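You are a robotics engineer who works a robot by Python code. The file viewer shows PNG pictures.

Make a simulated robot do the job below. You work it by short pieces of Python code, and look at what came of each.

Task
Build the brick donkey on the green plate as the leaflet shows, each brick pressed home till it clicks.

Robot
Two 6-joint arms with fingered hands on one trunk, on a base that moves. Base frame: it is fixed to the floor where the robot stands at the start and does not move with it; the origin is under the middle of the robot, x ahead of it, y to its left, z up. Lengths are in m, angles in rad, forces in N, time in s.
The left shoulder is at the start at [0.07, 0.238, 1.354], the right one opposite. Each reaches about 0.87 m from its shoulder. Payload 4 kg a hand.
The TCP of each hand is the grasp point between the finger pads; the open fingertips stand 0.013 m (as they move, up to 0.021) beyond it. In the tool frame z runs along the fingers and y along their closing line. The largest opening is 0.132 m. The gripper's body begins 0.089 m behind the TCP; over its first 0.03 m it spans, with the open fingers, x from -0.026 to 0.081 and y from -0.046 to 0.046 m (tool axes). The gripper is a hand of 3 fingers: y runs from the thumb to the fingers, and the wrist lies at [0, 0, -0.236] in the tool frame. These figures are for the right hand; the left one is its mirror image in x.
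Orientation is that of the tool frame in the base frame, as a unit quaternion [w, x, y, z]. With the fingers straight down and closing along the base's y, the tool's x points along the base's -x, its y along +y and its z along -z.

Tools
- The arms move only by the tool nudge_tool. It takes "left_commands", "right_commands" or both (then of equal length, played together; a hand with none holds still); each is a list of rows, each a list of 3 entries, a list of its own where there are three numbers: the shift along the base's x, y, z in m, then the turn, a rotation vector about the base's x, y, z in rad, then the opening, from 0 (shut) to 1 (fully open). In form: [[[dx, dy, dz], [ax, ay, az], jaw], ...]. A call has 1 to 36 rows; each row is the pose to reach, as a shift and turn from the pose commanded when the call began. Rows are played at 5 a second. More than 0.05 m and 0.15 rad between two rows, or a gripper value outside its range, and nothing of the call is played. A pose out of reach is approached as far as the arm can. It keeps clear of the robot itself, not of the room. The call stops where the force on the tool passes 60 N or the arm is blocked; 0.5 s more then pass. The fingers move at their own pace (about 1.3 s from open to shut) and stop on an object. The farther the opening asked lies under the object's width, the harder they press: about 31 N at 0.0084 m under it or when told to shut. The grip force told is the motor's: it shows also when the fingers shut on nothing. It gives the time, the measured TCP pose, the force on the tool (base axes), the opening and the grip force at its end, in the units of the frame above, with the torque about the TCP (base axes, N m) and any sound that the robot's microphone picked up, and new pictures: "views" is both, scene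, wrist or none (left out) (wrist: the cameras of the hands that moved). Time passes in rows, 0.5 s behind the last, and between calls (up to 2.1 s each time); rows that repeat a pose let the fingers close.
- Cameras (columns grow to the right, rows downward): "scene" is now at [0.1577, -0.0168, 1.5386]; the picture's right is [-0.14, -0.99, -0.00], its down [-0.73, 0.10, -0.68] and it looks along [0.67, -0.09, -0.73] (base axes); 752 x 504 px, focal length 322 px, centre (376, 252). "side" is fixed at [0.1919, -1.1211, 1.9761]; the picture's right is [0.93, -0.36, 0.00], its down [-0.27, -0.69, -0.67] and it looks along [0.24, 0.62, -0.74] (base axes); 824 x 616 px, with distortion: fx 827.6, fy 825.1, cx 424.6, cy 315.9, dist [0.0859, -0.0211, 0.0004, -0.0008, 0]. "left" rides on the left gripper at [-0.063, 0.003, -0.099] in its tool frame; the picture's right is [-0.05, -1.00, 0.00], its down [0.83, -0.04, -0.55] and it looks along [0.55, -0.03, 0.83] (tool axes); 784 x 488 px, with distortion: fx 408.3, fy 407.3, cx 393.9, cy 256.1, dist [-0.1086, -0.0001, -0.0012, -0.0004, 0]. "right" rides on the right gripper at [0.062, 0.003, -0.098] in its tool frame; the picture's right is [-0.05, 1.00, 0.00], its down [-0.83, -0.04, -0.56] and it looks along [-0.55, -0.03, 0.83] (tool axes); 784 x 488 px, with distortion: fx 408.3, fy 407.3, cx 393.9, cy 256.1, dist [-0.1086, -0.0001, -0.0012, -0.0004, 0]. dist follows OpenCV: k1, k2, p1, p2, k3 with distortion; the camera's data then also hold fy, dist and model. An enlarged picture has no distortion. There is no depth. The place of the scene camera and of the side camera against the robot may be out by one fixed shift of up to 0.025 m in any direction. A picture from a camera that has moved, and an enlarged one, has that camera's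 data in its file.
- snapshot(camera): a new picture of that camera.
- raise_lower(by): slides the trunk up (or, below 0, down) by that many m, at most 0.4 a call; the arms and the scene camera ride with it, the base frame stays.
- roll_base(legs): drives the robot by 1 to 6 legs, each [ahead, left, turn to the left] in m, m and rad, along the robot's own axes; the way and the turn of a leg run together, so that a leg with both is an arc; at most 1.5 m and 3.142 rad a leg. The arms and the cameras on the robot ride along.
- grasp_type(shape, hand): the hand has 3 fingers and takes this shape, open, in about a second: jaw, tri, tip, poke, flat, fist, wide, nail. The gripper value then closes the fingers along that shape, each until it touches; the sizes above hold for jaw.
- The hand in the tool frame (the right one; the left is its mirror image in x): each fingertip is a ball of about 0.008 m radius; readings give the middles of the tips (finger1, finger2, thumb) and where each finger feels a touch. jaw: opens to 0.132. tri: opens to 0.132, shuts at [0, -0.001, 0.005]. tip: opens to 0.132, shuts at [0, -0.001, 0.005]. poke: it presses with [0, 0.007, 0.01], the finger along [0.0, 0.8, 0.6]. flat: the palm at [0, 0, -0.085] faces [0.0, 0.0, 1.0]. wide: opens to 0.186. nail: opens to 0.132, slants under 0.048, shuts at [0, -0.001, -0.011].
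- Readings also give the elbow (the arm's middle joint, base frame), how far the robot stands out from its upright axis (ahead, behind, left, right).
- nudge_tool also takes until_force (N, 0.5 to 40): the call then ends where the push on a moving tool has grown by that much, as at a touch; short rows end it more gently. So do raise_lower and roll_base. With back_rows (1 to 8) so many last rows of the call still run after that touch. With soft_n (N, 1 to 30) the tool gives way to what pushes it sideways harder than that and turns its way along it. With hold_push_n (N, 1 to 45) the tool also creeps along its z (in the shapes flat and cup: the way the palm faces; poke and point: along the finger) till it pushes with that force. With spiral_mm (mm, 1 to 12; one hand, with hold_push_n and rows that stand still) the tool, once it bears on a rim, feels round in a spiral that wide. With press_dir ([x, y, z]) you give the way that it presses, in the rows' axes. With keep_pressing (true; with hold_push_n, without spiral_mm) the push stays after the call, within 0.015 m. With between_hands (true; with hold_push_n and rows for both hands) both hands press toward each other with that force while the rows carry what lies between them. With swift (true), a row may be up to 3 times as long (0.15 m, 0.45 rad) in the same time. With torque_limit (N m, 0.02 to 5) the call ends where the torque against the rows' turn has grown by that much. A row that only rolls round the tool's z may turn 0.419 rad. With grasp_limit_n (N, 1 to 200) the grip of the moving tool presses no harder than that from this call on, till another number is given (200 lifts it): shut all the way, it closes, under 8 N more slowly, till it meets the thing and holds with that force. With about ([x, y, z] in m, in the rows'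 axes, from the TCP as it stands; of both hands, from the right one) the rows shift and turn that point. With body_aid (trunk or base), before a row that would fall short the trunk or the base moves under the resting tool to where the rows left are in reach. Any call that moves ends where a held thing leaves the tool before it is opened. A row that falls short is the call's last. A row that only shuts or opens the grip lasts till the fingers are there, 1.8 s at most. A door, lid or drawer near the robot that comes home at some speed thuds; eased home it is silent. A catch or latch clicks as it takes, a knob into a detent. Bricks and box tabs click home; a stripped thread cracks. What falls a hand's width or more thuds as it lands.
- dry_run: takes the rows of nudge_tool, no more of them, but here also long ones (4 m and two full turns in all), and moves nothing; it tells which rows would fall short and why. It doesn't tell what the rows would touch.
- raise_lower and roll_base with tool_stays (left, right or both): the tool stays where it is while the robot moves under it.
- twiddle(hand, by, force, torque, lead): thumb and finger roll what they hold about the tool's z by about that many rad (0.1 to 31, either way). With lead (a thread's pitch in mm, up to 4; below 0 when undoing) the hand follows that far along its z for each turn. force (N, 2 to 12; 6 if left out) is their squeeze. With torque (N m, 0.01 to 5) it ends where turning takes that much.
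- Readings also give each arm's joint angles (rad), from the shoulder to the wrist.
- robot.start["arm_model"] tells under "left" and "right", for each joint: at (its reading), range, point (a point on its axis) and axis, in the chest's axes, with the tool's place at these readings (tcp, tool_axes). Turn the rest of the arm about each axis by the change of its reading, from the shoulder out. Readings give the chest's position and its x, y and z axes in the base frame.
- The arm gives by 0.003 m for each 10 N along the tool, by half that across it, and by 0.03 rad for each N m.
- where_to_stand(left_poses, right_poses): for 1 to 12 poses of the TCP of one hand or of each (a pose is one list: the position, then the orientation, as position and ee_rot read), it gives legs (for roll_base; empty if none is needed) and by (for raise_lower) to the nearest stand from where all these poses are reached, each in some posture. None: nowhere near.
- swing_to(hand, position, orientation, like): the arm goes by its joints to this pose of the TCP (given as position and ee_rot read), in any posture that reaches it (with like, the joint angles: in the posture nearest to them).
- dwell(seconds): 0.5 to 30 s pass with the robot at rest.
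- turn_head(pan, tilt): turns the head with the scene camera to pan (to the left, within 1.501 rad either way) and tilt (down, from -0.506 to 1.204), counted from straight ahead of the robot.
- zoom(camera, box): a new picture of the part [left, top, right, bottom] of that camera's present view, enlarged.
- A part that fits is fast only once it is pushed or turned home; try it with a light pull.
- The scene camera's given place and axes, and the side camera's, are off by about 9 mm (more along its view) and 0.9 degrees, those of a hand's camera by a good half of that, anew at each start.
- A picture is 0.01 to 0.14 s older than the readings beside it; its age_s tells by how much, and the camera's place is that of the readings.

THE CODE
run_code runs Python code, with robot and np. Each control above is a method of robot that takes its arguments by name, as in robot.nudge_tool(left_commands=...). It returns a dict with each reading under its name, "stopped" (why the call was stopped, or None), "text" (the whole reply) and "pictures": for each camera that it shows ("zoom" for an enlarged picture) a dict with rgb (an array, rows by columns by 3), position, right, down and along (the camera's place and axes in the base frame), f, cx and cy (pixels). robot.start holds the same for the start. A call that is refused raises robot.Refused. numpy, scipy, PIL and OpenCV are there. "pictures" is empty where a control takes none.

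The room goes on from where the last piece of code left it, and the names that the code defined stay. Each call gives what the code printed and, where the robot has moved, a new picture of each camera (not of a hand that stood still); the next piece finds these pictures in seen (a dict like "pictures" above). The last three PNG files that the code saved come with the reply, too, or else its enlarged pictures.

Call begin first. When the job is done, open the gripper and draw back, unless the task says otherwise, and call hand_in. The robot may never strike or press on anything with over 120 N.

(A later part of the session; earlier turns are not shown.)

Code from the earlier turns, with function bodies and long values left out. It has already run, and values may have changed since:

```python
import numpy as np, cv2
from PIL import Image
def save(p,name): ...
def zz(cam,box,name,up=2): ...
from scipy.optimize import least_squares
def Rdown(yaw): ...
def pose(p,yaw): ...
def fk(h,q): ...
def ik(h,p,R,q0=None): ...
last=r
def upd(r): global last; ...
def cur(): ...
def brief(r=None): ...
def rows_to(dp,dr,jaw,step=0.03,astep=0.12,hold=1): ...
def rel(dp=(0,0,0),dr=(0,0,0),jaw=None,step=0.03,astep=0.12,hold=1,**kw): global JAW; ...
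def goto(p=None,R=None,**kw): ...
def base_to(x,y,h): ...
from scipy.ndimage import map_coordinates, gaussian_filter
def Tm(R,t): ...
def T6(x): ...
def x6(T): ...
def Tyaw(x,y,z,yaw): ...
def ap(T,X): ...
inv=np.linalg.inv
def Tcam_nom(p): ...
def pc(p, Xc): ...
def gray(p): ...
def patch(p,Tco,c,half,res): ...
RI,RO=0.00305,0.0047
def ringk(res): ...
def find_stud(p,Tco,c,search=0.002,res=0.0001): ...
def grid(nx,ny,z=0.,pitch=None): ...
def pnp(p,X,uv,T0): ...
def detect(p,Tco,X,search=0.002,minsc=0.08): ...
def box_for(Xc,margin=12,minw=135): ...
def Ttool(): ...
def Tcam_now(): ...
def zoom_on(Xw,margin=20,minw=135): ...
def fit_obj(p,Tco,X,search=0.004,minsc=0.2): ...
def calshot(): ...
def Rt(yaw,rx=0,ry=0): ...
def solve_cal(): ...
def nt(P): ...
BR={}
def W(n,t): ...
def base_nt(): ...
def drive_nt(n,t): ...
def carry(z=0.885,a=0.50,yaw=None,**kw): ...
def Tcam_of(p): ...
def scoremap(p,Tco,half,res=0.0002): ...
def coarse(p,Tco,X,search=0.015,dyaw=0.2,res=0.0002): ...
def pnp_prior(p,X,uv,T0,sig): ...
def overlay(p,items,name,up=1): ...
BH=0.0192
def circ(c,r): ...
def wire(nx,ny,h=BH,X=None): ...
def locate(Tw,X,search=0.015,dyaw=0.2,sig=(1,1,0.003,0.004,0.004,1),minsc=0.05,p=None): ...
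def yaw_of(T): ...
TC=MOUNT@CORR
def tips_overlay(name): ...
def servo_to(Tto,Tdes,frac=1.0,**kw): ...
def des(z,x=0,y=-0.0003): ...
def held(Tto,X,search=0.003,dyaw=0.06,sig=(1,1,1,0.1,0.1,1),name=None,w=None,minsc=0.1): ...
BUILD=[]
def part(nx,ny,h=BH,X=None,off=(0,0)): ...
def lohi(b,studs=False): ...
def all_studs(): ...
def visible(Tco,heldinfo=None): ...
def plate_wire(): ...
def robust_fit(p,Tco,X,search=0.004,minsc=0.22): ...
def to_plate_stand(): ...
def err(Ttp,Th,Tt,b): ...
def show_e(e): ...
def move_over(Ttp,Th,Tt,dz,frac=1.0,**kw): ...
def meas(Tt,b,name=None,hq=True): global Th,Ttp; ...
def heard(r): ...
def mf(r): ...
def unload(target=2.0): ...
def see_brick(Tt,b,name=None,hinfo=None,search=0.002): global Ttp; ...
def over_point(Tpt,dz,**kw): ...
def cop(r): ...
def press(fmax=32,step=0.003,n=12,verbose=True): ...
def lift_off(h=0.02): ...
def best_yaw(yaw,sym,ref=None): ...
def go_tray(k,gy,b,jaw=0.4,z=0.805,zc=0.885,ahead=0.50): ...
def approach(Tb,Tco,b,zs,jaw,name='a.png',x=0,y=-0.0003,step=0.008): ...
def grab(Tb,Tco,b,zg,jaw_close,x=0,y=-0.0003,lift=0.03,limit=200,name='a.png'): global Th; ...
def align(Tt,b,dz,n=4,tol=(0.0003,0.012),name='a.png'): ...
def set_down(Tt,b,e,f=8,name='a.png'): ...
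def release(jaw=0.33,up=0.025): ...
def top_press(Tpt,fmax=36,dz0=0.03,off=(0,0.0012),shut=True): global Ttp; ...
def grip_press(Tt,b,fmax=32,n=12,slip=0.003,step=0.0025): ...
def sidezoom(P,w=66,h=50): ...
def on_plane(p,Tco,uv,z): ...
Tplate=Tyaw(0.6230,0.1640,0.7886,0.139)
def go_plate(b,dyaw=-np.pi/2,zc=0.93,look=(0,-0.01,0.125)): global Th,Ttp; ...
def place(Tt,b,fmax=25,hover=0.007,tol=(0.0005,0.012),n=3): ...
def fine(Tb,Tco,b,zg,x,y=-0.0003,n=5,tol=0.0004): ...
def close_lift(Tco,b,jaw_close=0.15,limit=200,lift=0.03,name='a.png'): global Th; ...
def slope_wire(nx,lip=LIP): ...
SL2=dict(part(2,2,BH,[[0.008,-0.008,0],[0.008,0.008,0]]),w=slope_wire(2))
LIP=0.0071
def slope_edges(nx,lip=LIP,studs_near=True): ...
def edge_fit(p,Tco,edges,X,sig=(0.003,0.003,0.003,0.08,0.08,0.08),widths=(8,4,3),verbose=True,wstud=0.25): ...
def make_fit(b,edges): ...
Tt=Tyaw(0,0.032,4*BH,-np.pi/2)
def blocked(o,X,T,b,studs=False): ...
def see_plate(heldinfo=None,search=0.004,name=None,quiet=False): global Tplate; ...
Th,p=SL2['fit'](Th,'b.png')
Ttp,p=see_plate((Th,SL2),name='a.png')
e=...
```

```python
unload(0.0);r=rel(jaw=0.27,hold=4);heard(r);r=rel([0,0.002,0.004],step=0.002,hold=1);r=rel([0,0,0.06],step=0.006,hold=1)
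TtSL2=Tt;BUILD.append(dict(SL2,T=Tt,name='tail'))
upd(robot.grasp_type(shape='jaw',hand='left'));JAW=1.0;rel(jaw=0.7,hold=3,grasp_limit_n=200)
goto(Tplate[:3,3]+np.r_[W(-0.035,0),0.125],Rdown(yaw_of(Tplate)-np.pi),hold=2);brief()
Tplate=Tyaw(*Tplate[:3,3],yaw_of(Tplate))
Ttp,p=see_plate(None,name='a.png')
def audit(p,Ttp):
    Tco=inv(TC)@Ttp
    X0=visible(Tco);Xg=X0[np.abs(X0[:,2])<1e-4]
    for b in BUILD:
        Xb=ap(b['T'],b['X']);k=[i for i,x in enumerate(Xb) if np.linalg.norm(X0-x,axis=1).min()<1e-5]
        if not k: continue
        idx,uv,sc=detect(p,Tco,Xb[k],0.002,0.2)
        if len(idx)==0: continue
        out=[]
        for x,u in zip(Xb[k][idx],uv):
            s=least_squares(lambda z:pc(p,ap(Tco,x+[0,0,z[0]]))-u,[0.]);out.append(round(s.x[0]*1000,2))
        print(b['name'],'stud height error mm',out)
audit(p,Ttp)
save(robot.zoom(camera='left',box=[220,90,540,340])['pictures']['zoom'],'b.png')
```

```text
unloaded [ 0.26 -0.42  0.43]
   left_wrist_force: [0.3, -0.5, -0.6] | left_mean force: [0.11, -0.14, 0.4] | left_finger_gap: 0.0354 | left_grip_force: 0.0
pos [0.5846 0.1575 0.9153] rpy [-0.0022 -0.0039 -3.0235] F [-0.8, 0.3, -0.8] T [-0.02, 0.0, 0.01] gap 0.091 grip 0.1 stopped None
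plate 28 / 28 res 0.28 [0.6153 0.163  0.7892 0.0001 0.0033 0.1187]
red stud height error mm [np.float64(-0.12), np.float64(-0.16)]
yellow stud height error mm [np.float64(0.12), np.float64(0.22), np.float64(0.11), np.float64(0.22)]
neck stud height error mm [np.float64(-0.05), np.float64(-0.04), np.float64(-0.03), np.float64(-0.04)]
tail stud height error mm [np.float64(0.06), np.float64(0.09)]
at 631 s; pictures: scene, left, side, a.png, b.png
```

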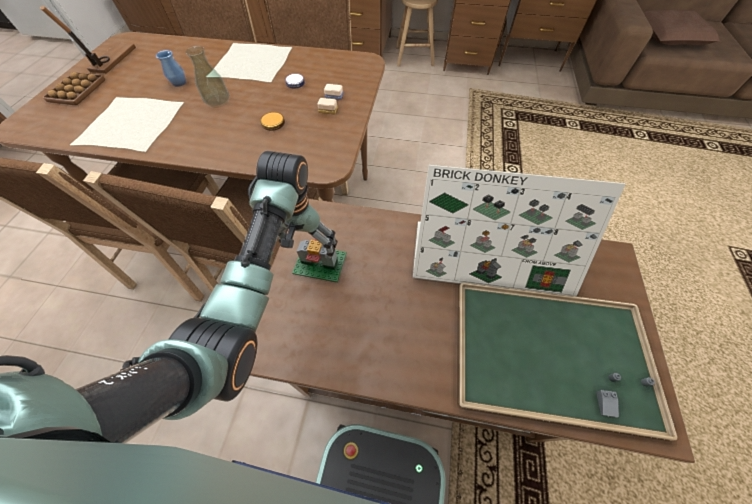

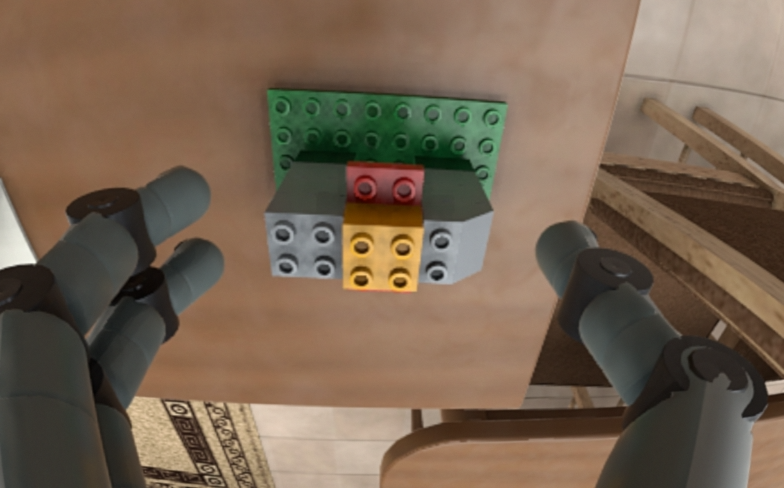

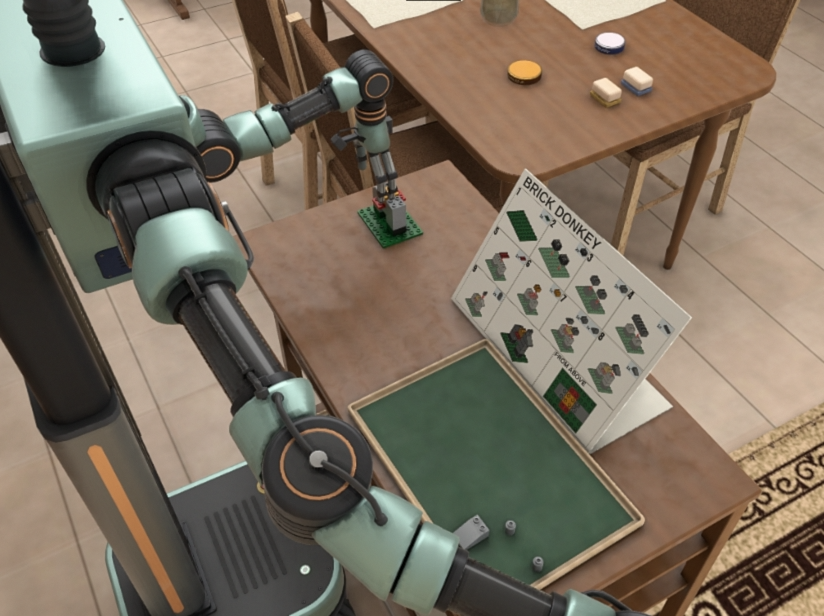

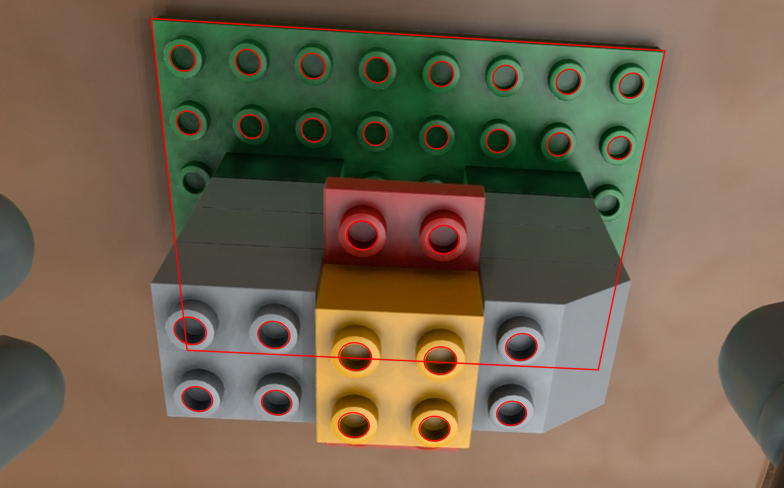

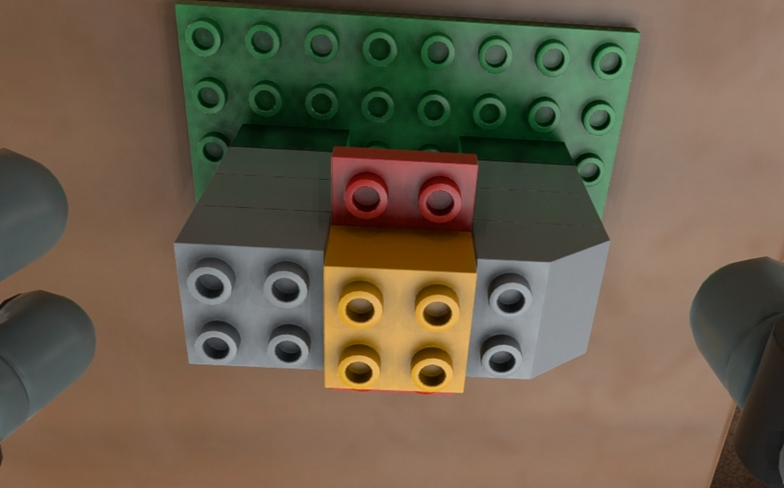

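```python
MX=np.array([-1,1,1.])
SL3=dict(part(3,2,BH,[[-0.016,-0.008,0],[-0.016,0.008,0]]),w=[np.array(P)*MX for P in slope_wire(3,LIP)])
E3=[np.array(P)*MX for P in slope_edges(3,LIP,False)]
SL3['fit']=make_fit(SL3,E3)
rel([0,0,0.015])
gy=np.radians(-166.8)
cs=BR['sl3'][0].copy();BR['sl3c']=(cs+0.016*np.array([np.cos(gy),np.sin(gy),0]),gy)
Tb,Tco,p=go_tray('sl3c',gy,SL3,zc=0.93)
Tb,Tco=approach(Tb,Tco,SL3,[0.022,0.008],0.32,x=-0.0055)
Tt_,p=SL3['fit'](TC@Tco,'a.png');print(x6(Ttool()@Tt_))
```

```text
base nt [-0.105  -0.8954] odo [0.016, -0.8956, 0.112] chest [-0.0016, -0.9015, 1.3963] [0.9936, 0.1125, 0.0129] None
loc 2 / 2 sc [0.57 0.56] res 0.0 [ 0.4855 -0.5724  0.8057  0.      0.     -2.9311]
loc 2 / 2 sc [0.58 0.57] res 0.0 [ 0.4855 -0.5723  0.8063  0.0001  0.     -2.9314]
   in tool [ 0.0049 -0.0006 -0.0225  0.0013 -0.0051  0.0054] [ 0.31  0.04 -0.05]
loc 2 / 2 sc [0.61 0.61] res 0.0 [ 0.4854 -0.5714  0.8063  0.0001  0.     -2.9336]
   in tool [ 0.0051 -0.0011 -0.0071 -0.0058  0.0042 -0.0056] [-0.06 -0.13 -0.07]
   edges [(14, 0.3), (14, -0.0), (14, -0.0), (14, -0.0), (14, -0.0), (13, -0.5), (14, 0.2)] studs 2 [-0.3  0.6  0.2  0.6]
held [ 0.0048 -0.0011 -0.0073 -0.0084 -0.001  -0.0043]
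[ 0.4872 -0.5723  0.8051 -0.0028  0.0003 -2.9315]
at 646 s; pictures: scene, right, left, side, a.png
```

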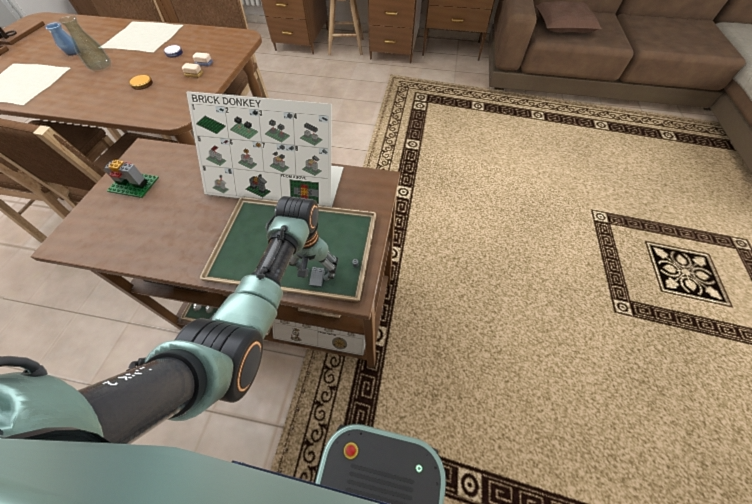

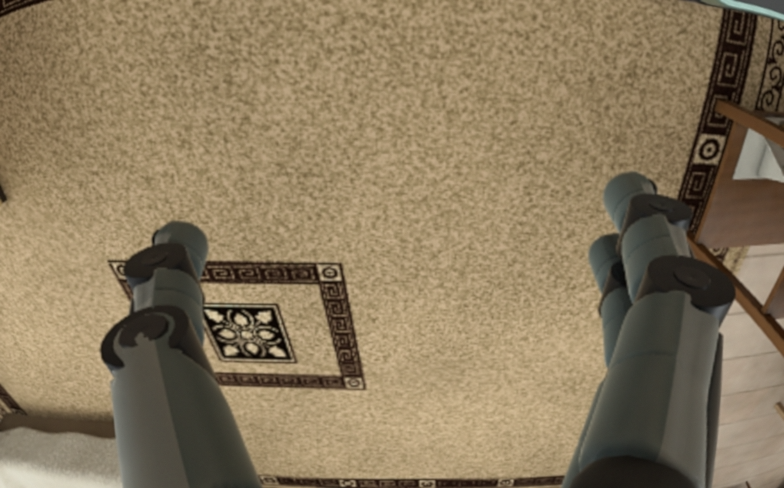

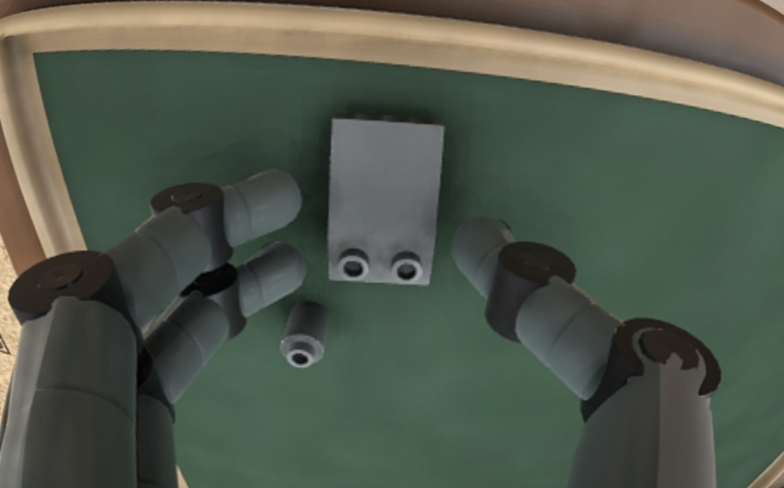

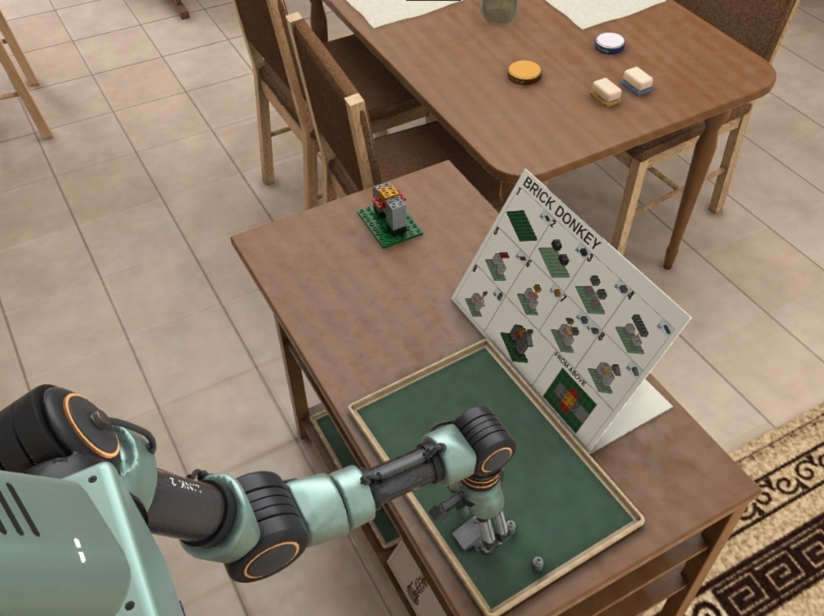

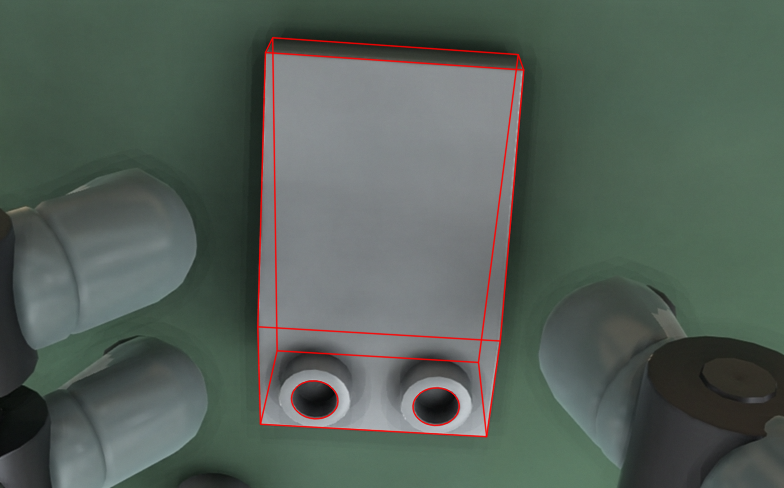

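```python
r=servo_to(TC@Tco,des(-0.0055,-0.0058),step=0.002,hold=2,until_force=3)
Tb,Tco,p=locate(Tb,SL3['X'],0.003,0.04)
Tb,Tco=fine(Tb,Tco,SL3,-0.0063,-0.0058,tol=0.0006)
r=rel(jaw=0.15,hold=5,grasp_limit_n=22);heard(r)
Th,p=SL3['fit'](TC@Tco,widths=(16,10,5,3))
r=rel([0,0,0.008],step=0.002,hold=2);heard(r);print(r['left_fingertips'])
Th,p=SL3['fit'](Th,widths=(16,10,5,3))
r=upd(robot.dwell(seconds=5))
Th,p=SL3['fit'](Th,'a.png')
```

```text
loc 2 / 2 sc [0.65 0.63] res 0.0 [ 0.4856 -0.5705  0.8076  0.0001  0.     -2.9348]
   off [-0.57  0.31  1.66] [0.34 0.2  0.1 ]
loc 2 / 2 sc [0.66 0.64] res 0.0 [ 0.4845 -0.5721  0.8071  0.0001  0.     -2.934 ]
   off [ 0.33 -0.11  0.03] [-0.08  0.29  0.06]
   left_wrist_force: [0.2, -0.1, -0.1] | left_mean force: [0.12, -0.01, 0.1] | left_finger_gap: 0.0296 | left_grip_force: 22.5 | left_touch: [[-0.0124, 0.0158, 0.0046], [0.0117, 0.0158, 0.0052], [-0.0006, -0.0145, 0.003]]
held [ 0.0053  0.0009  0.0065 -0.0223 -0.0043  0.0074]
   left_wrist_force: [-0.1, 0.1, -0.9] | left_mean force: [0.21, 0.3, 0.28] | left_finger_gap: 0.0296 | left_grip_force: 21.9 | left_touch: [[-0.0115, 0.0158, 0.0051], [0.012, 0.0156, 0.0048], [-0.0007, -0.0145, 0.0026]]
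[[-0.0118, 0.0216, 0.0047], [0.0118, 0.0217, 0.005], [0.0, -0.0214, 0.0031]]
held [ 0.0054  0.0009  0.0064 -0.0222  0.0013  0.0069]
   edges [(14, 0.7), (14, -0.1), (13, 0.3), (14, 0.1), (10, -0.4), (14, -1.7), (14, 0.4)] studs 2 [-0.4  1.   0.2  1. ]
held [ 0.0052  0.0005  0.0065 -0.0146 -0.0094  0.0062]
at 657 s; pictures: scene, left, side, a.png
```

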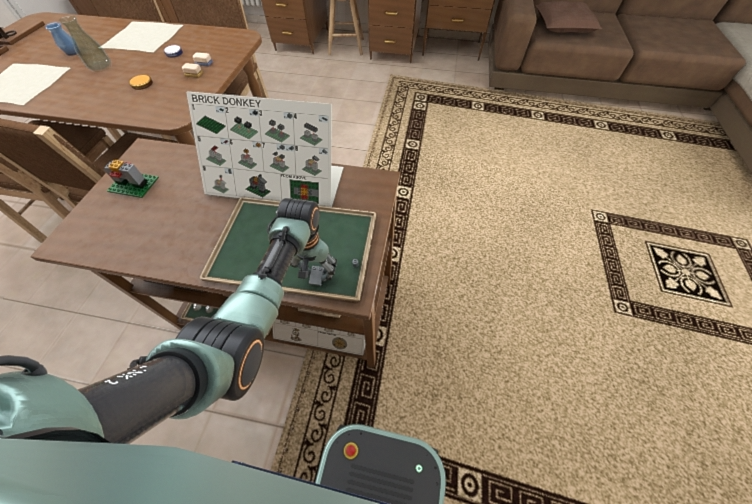

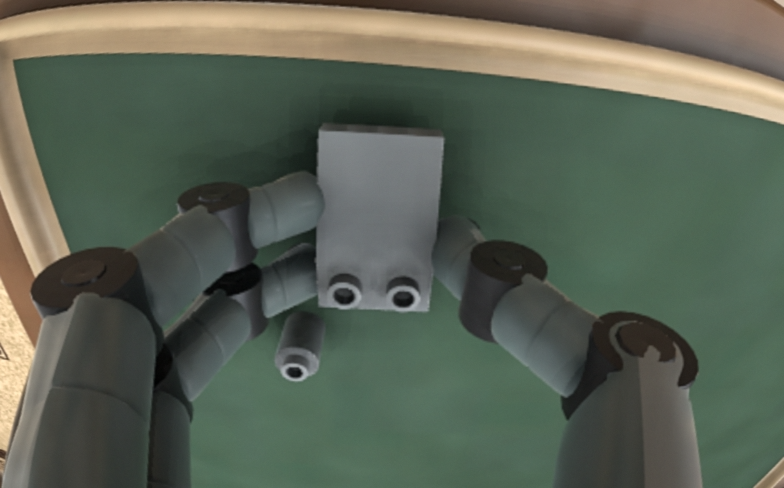

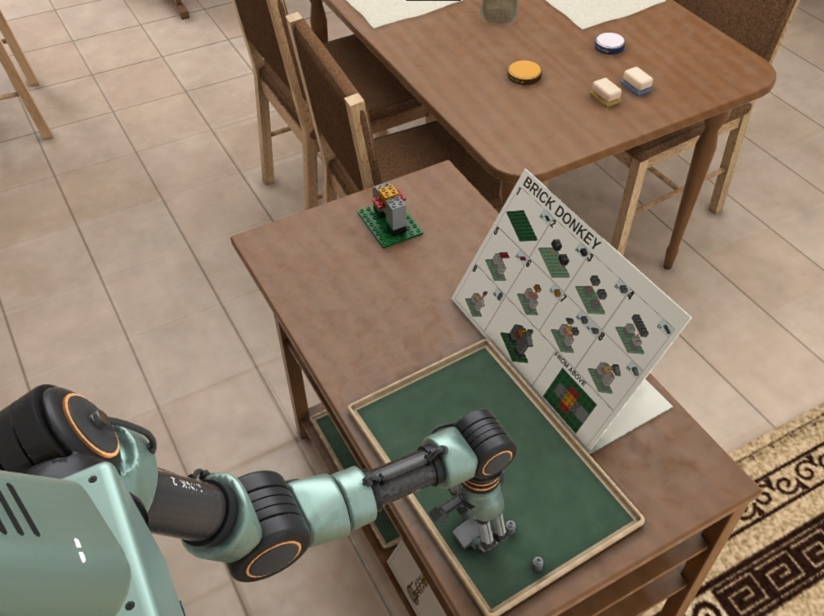

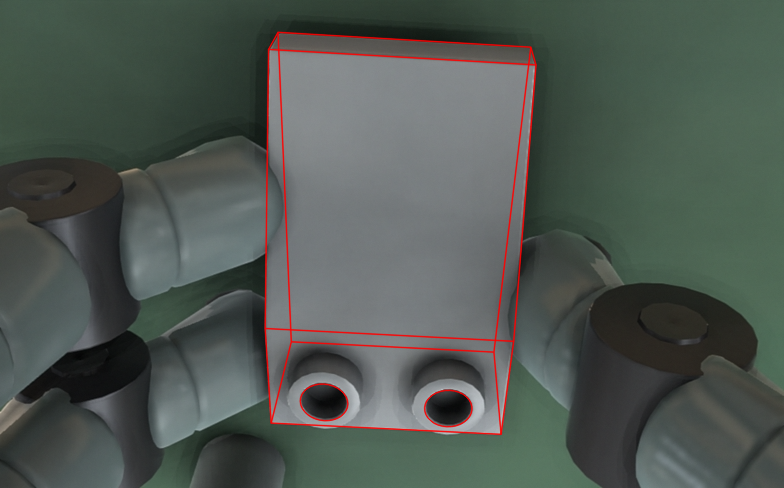

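```python
rel([0,0,0.03],step=0.006)
Tt=Tyaw(0,-0.040,5*BH,-np.pi/2)
go_plate(SL3,-np.pi/2,look=(0,-0.04,0.135));brief()
show_e(err(Ttp,Th,Tt,SL3))
To=Tt@Tyaw(0.003,0,0,0)
move_over(Ttp,Th,To,0.018,step=0.01,hold=2);e=meas(Tt,SL3)
if 0.0015<e[0]<0.006:
    move_over(Ttp,Th,To,0.008,step=0.003,hold=2,until_force=3);e=meas(Tt,SL3,'a.png')
```

```text
base nt [ 0.0851 -0.184 ] odo [0.1053, -0.169, 0.116] chest [0.1056, -0.173, 1.3939] [0.9937, 0.1119, -0.0019] None
held [ 0.0047 -0.0003  0.0058  0.0106 -0.0396  0.007 ]
plate 11 / 11 res 0.15 [ 0.6158  0.1625  0.7886 -0.0051  0.0007  0.1203]
pos [0.6146 0.1249 0.9284] rpy [ 0.004  -0.0045 -1.4505] F [0.3, 0.0, 0.5] T [0.01, 0.0, 0.07] gap 0.0286 grip 22.1 stopped None
  err mm [ 3.83 -5.23 48.73] mrad [ 14.6 -40.2   8. ]
held [ 0.0049 -0.0003  0.0059  0.0125 -0.0261  0.0115]
  err mm [ 4.37  0.8  17.29] mrad [ 3.4 20.3  5.9]
held [ 0.0053 -0.0002  0.0055  0.0043  0.0259  0.0145]
  err mm [1.8  0.35 6.49] mrad [-8.5 56.9  2.3]
at 671 s; pictures: scene, right, left, side, b.png, a.png
```

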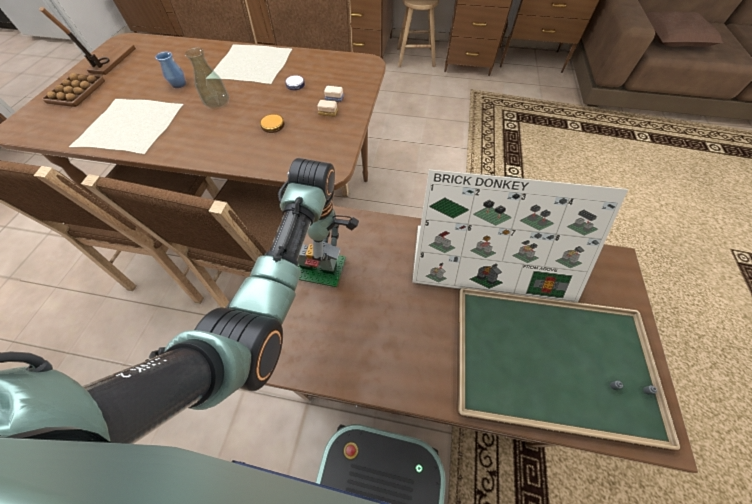

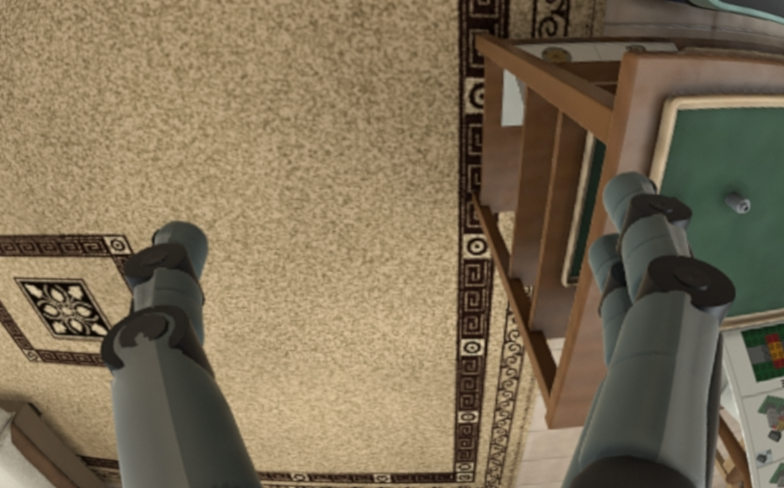

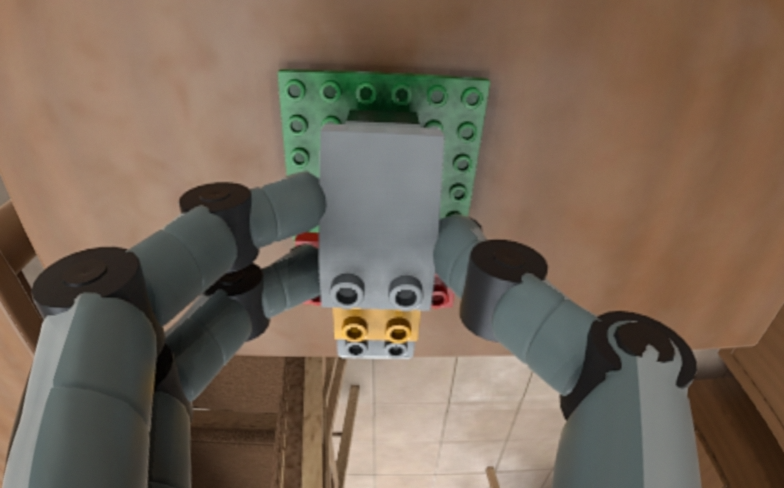

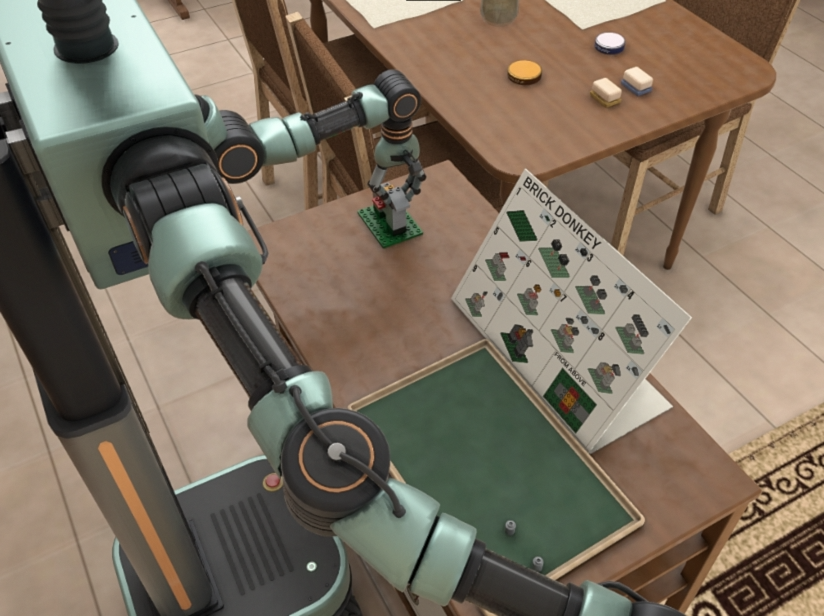

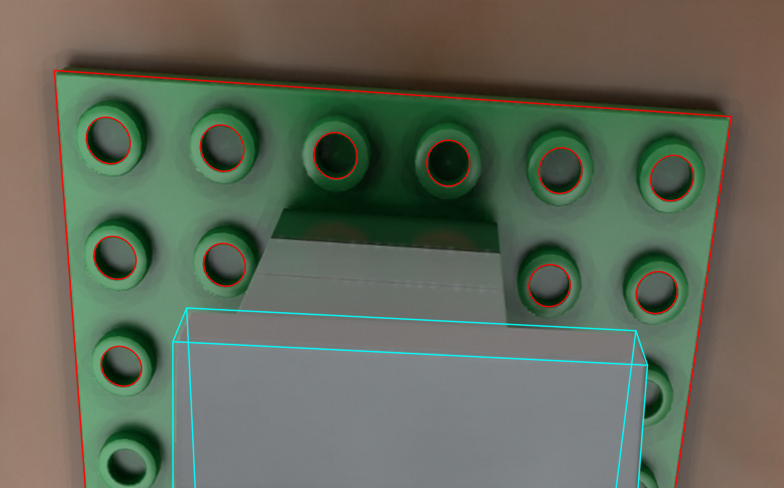

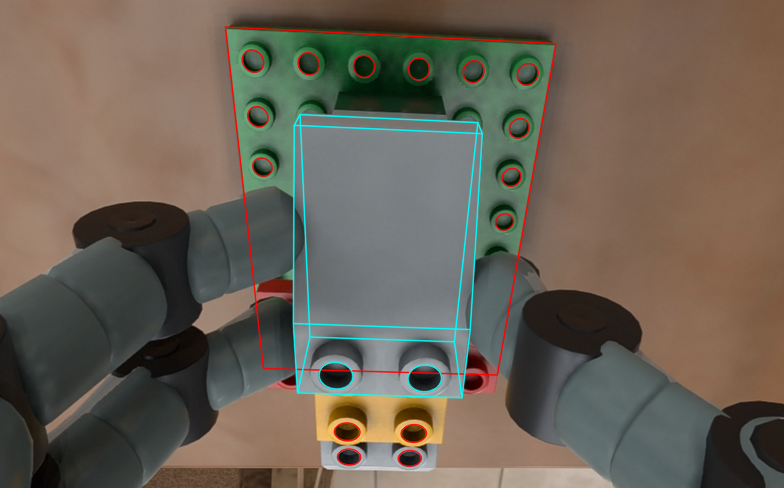

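```python
import inspect
Th2,p=SL3['fit'](Th,'b.png')
Image.fromarray(np.asarray(p['rgb']).astype(np.uint8)).save('c.png')
ps=zz('side',[355,150,445,235],'d.png',1)
print(last['text'])
```

```text
edges [(14, 0.1), (14, 0.5), (14, 0.4), (14, -0.2), (10, -0.4), (10, -3.0), (14, 0.2)] studs 2 [-0.7 -0.1 -0.   0.1]
held [ 0.0053 -0.0002  0.0056  0.0042  0.0221  0.0153]
7.23 times; it has an f, cx and cy of its own
t: 670.8
left_position: [0.622, 0.126, 0.8862]
left_ee_rot: [-0.013, 0.668, 0.744, 0.002]
left_wrist_force: [0.0, 0.5, 0.8]
left_mean force: [-0.18, -0.67, -0.12]
left_ft_torque: [0.01, -0.03, -0.02]
left_finger_gap: 0.0285
left_grip_force: 21.7
left_shape: jaw
left_fingertips: [[-0.0117, 0.0221, 0.0043], [0.0116, 0.021, 0.0036], [0.0005, -0.0217, 0.0037]]
left_touch: [[-0.0121, 0.0164, 0.0039], [0.0111, 0.0147, 0.004], [-0.0007, -0.0158, 0.004]]
left_joint angles: [0.436, -0.009, 0.0, 1.251, -0.028, -1.7, -0.005]
left_elbow: [0.3069, 0.0864, 1.1176]
right_position: [0.4736, -0.9408, 1.0212]
right_ee_rot: [0.001, -0.056, 0.998, 0.004]
right_wrist_force: [0.3, 0.5, 0.3]
right_mean force: [-0.38, -0.09, 0.31]
right_ft_torque: [0.01, 0.0, -0.02]
right_finger_gap: 0.1318
right_grip_force: 0.2
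right_shape: jaw
right_fingertips: [[0.0126, 0.0738, 0.0047], [-0.0119, 0.0737, 0.0055], [0.0, -0.0751, 0.0047]]
right_joint angles: [-0.003, 1.34, 0.0, 0.696, -1.71, 1.391, 0.707]
right_elbow: [0.2607, -0.7079, 1.3232]
left joints allow a turn about the tool's z of: [2.967, -2.967]
trunk travel left (down, up): [-0.84, 0.1]
robot x, y, heading: [0.1053, -0.169, 0.116]
stands out: [0.609, 0.263, 0.291, 0.89]
chest position: [0.106, -0.173, 1.3939]
chest axes: [[0.9937, 0.1118, -0.0021], [-0.1118, 0.9937, 0.0017], [0.0023, -0.0014, 1.0]]
head pan, tilt: [0.201, 1.0]
at 671 s; pictures: b.png, c.png, d.png
```

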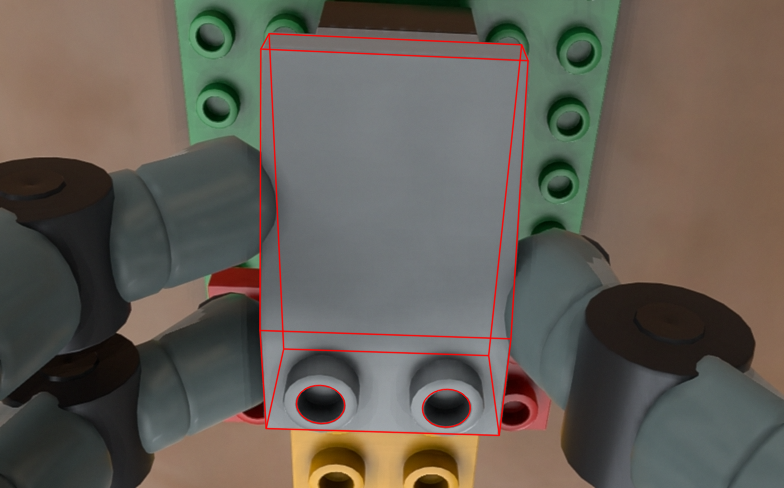

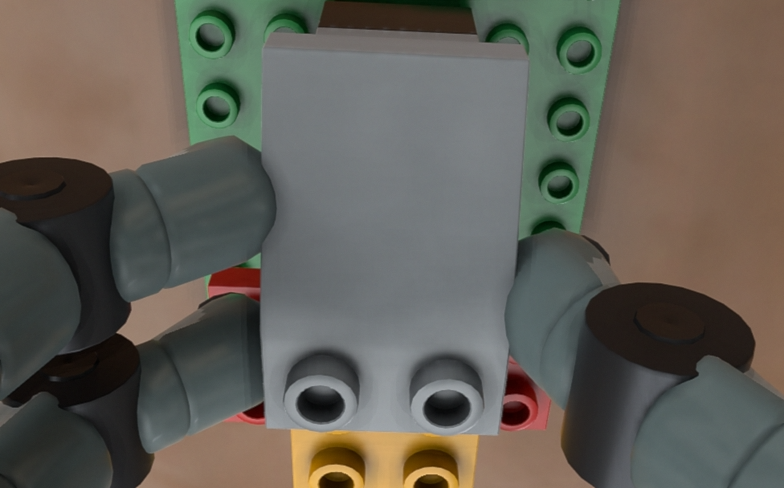

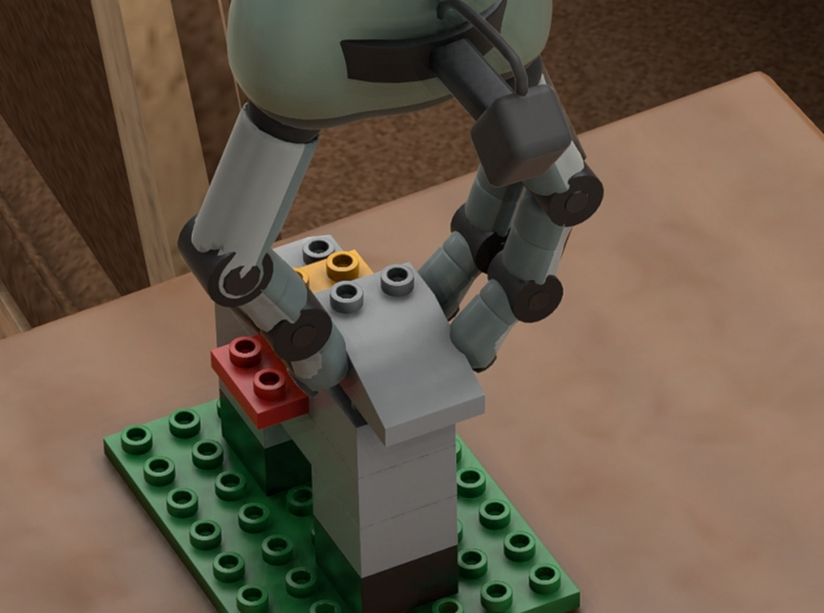

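```python
print(x6(Tplate))
```

```text
[ 0.6161  0.162   0.7887 -0.0085  0.0009  0.1208]
at 671 s; pictures: none, as the robot has not moved
```

```python
ps=robot.zoom(camera='side',box=[355,165,445,250])['pictures']['zoom']
Tcs=inv(Tcam_nom(ps))@Tplate
X=all_studs();o=inv(Tcs)[:3,3];k=np.ones(len(X),bool)
for b in BUILD: k&=~blocked(o,X,b['T'],b)
Xv=X[k]
Tps=inv(Ttp)@Th2
it=[(Tcs,plate_wire()[:1]+[circ(c,RI) for c in Xv],(255,0,0)),(Tcs@Tps,SL3['w'],(0,255,255))]
overlay(ps,it,'a.png',1)
print(len(Xv),ps['rgb'].shape,ps['f'])
```

```text
36 (613, 824, 3) 5970.0
at 671 s; pictures: a.png
```

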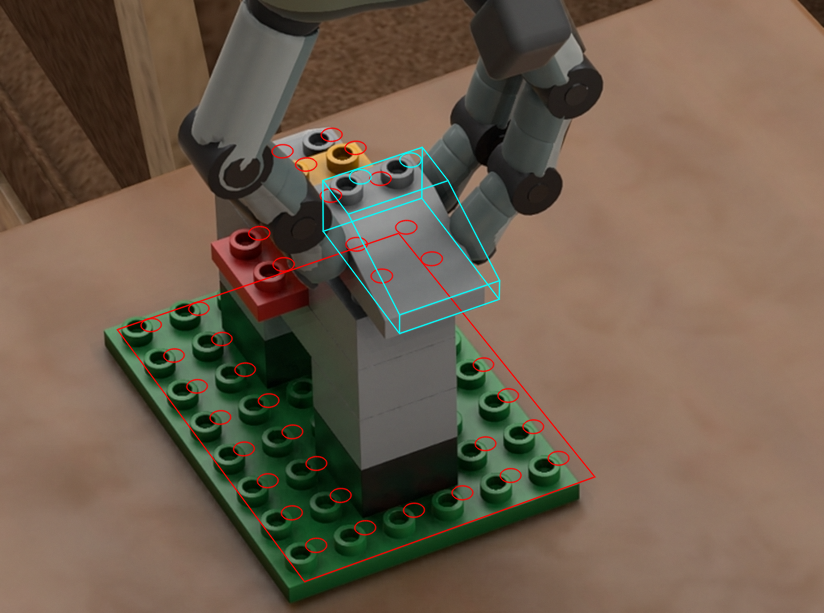

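```python
def side_reg(ps,Tcs,shift=None):
    X=all_studs();o=inv(Tcs)[:3,3];k=np.ones(len(X),bool)
    for b in BUILD: k&=~blocked(o,X,b['T'],b)
    Xv=X[k]
    if shift is not None:
        Tcs=Tcs.copy();Tcs[:2,3]+=np.array(shift)/ps['f']*Tcs[2,3]
    for s in [0.002,0.001]:
        idx,uv,sc=detect(ps,Tcs,Xv,s,0.12)
        e=np.linalg.norm(pc(ps,ap(Tcs,Xv[idx]))-uv-np.median(pc(ps,ap(Tcs,Xv[idx]))-uv,0),axis=1);k=e<3
        Tcs,res=pnp_prior(ps,Xv[idx[k]],uv[k],Tcs,(0.02,0.02,0.02,0.02,0.02,0.02))
        print(k.sum(),res.std())
    return Tcs,Xv[idx[k]]
Tcs,Xu=side_reg(ps,Tcs,(-15,7))
it=[(Tcs,[circ(c,RI) for c in Xu],(255,0,0)),(Tcs@Tps,SL3['w']+[circ(c,RI) for c in SL3['X']],(0,255,255))]
overlay(ps,it,'a.png',2)
im=Image.open('a.png').crop((500,200,1100,800)).resize((1000,1000),Image.LANCZOS);im.save('a.png')
Image.fromarray(np.asarray(ps['rgb']).astype(np.uint8)).crop((250,100,550,400)).resize((1000,1000),Image.LANCZOS).save('b.png')
```

```text
24 0.10871963579594283
28 0.11657504630325678
at 671 s; pictures: a.png, b.png
```

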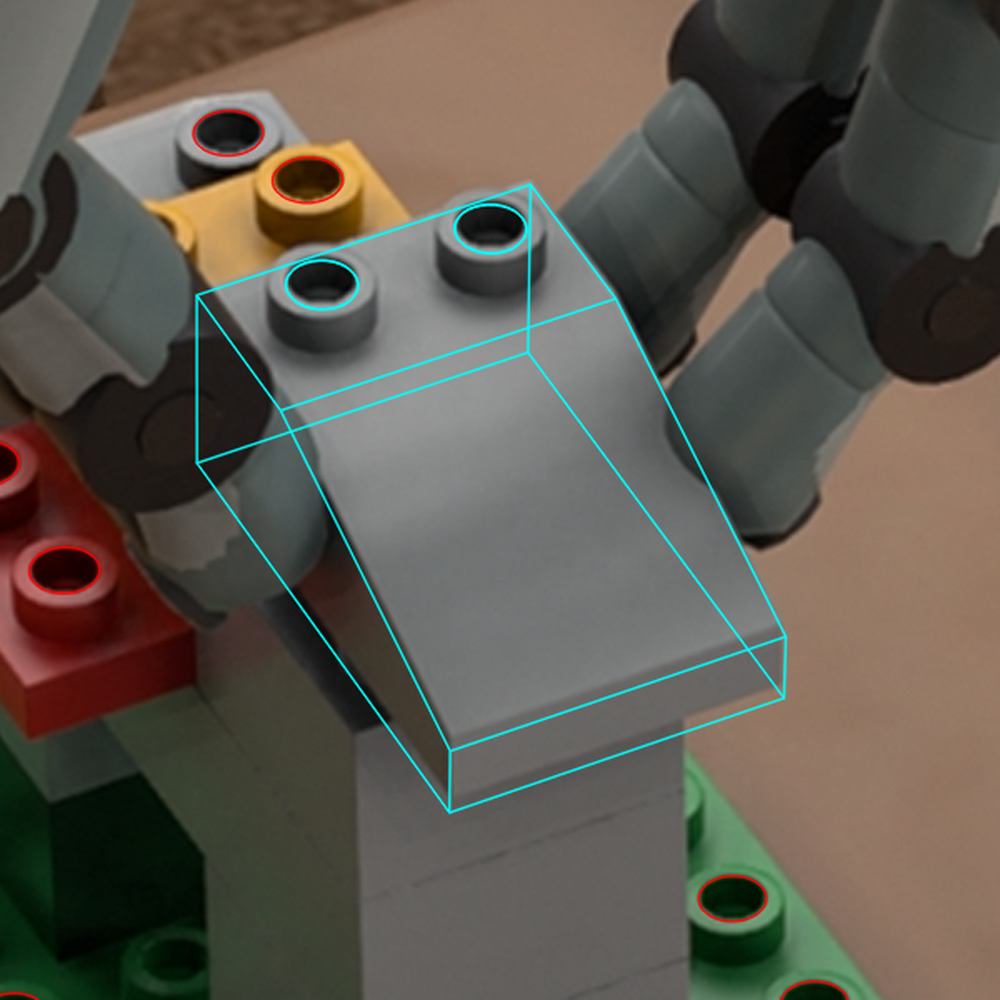

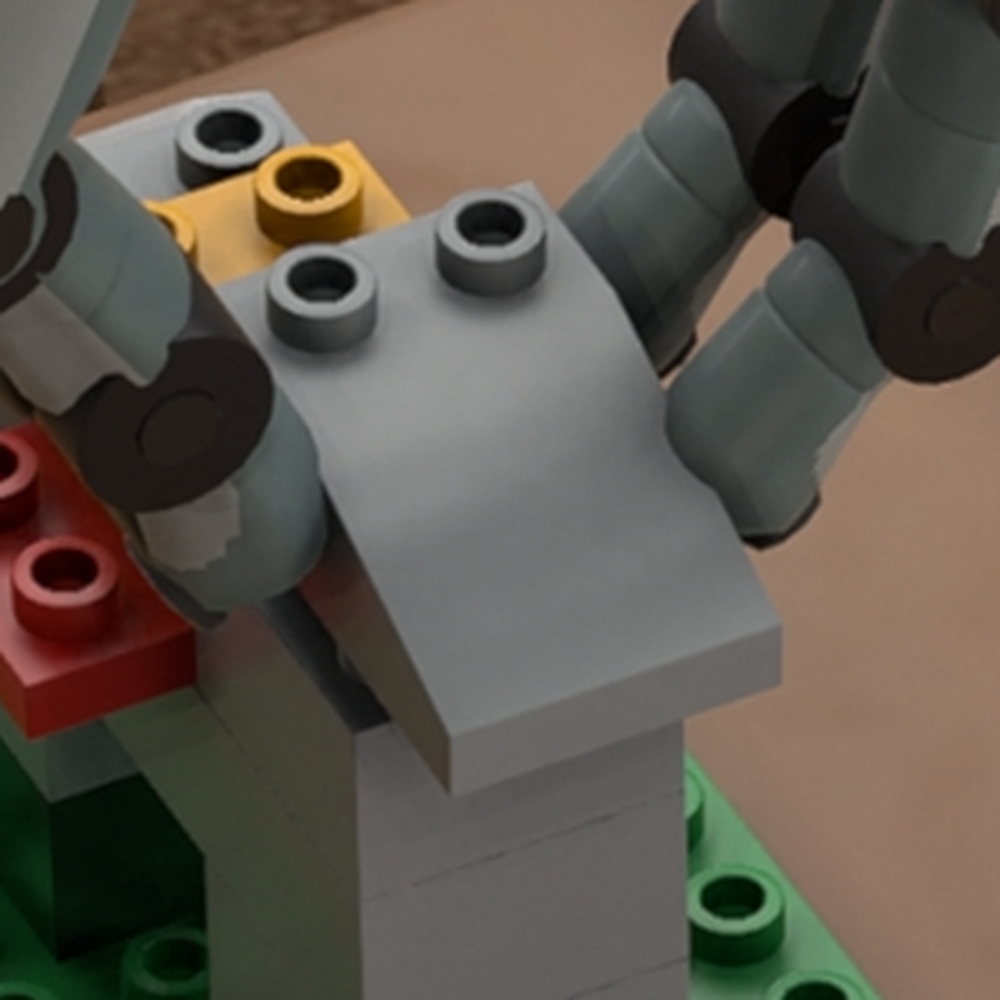

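```python
def edge_pts(p,Tco,edges,w,thr=4):
    img=np.asarray(p['rgb']).astype(np.float32);img=cv2.GaussianBlur(img,(0,0),0.8)
    Ps=[];Ns=[];Us=[];Es=[]
    for ei,E in enumerate(edges):
        E=np.array(E,float)
        if len(E)==2: t=np.linspace(0.08,0.92,14)[:,None];P=E[0]+(E[1]-E[0])*t;Q=P+(E[1]-E[0])*0.01
        else: P=E[:-1];Q=P+(E[1:]-E[:-1])*0.05
        u=pc(p,ap(Tco,P));tg=pc(p,ap(Tco,Q))-u;tg/=np.linalg.norm(tg,axis=1,keepdims=True);nrm=np.c_[-tg[:,1],tg[:,0]]
        s=np.arange(-w-1,w+1.01,0.25)
        for Pi,ui,ni,ti in zip(P,u,nrm,tg):
            if not(w+4<ui[0]<img.shape[1]-w-4 and w+4<ui[1]<img.shape[0]-w-4): continue
            q=ui+s[:,None,None]*ni+np.arange(-2,3)[None,:,None]*ti
            prof=np.stack([map_coordinates(img[...,c],[q[...,1],q[...,0]],order=1).mean(1) for c in range(3)],-1)
            g=np.linalg.norm(prof[8:]-prof[:-8],axis=1);k=g.argmax()
            if g[k]<thr or k==0 or k==len(g)-1: continue
            Ps.append(Pi);Ns.append(ni);Us.append(ui+ni*s[k+4]);Es.append(ei)
    return np.array(Ps),np.array(Ns),np.array(Us),np.array(Es)
def joint_fit(views,T,X,widths=(6,3,2),sig=(0.003,0.003,0.003,0.1,0.1,0.1)):
    # views: (picture, plate in camera, edges); T: object in plate
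    T0=T.copy()
    for w in widths:
        D=[]
        for p,Tc,edges in views:
            idx,uv,sc=detect(p,Tc@T,X,0.0012,0.15);D.append((p,Tc,edge_pts(p,Tc@T,edges,w),idx,uv))
        T1=T.copy()
        def f(x,parts=False):
            Tn=T1@T6(x);o=[]
            for p,Tc,(Ps,Ns,Us,Es),idx,uv in D:
                o.append(((pc(p,ap(Tc@Tn,Ps))-Us)*Ns).sum(1)/0.7)
                o.append((pc(p,ap(Tc@Tn,X[idx]))-uv).ravel()/0.25 if len(idx) else np.zeros(0))
            return o if parts else np.r_[np.concatenate(o),x6(inv(T0)@Tn)/np.array(sig)]
        s=least_squares(f,np.zeros(6),loss='soft_l1',f_scale=1.5,x_scale=[1e-3]*3+[1e-2]*3);T=T1@T6(s.x)
    o=f(s.x,True)
    for i,(p,Tc,(Ps,Ns,Us,Es),idx,uv) in enumerate(D):
        print('  view',i,[(int((Es==j).sum()),round(float(np.median(o[2*i][Es==j]))*0.7,1)) for j in np.unique(Es)],(o[2*i+1]*0.25).round(1))
    return T
Tt=Tyaw(0,-0.040,5*BH,-np.pi/2)
Th2,ph=SL3['fit'](Th)
ES=[E3[0],E3[5],np.array([[0.0239,0.0159,-0.0166],[0.012,0.0159,-0.0121]]),np.array([[0.0239,-0.0159,-0.0166],[0.006,-0.0159,-0.0098]]),np.array([[0.0239,-0.0159,-0.0237],[0.010,-0.0159,-0.0237]]),np.array([[0.0239,0.0159,-0.0237],[0.0239,0.0159,-0.0166]]),np.array([[0.0239,-0.0159,-0.0237],[0.0239,-0.0159,-0.0166]]),np.array([[-0.0239,0.0159,-0.0045],[-0.012,0.0159,-0.0045]])]
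Tps=joint_fit([(ps,Tcs,ES)],inv(Ttp)@Th2@Tyaw(-0.016,0,0,0)@T6(np.array([0,0,0,0,-0.04,0]))@Tyaw(0.016,0,0,0),SL3['X'])
show_e(err(Ttp,Ttp@Tps,Tt,SL3));print(x6(inv(des(0,0,0))@Ttp@Tps))
Tps=joint_fit([(ps,Tcs,ES),(ph,inv(TC)@Ttp,E3)],Tps,SL3['X'],widths=(3,2))
show_e(err(Ttp,Ttp@Tps,Tt,SL3));print(x6(inv(des(0,0,0))@Ttp@Tps))
overlay(ps,[(Tcs@Tps,SL3['w']+[circ(c,RI) for c in SL3['X']],(0,255,255))],'a.png',2)
Image.open('a.png').crop((500,200,1100,800)).resize((1000,1000),Image.LANCZOS).save('a.png')
overlay(ph,[(inv(TC)@Ttp@Tps,SL3['w'],(255,0,0))],'b.png',1)
```

```text
held [ 0.0053 -0.0002  0.0056  0.0045  0.0211  0.0153]
  view 0 [(14, 0.3), (14, -0.5), (12, 0.4), (14, 0.0), (13, -0.4), (14, 0.5), (14, -0.2), (14, 0.2)] [ 0.4 -0.1 -0.  -0.1]
  err mm [-8.52  5.51 -2.53] mrad [-7.1 38.8  2.6]
[-0.0052  0.0049 -0.0038  0.0058  0.0078  0.0147]
  view 0 [(14, 0.3), (14, -0.6), (12, 0.2), (14, 0.0), (13, -0.5), (14, 0.5), (14, -0.0), (14, 0.3)] [ 0.3 -0.5 -0.3 -0.5]
  view 1 [(3, 0.3), (1, -0.7), (7, 0.4)] []
  err mm [-9.05  5.66 -2.81] mrad [-8.1 47.6  6.4]
[-0.0055  0.0051 -0.0041  0.0047  0.0166  0.0186]
at 671 s; pictures: a.png, b.png
```

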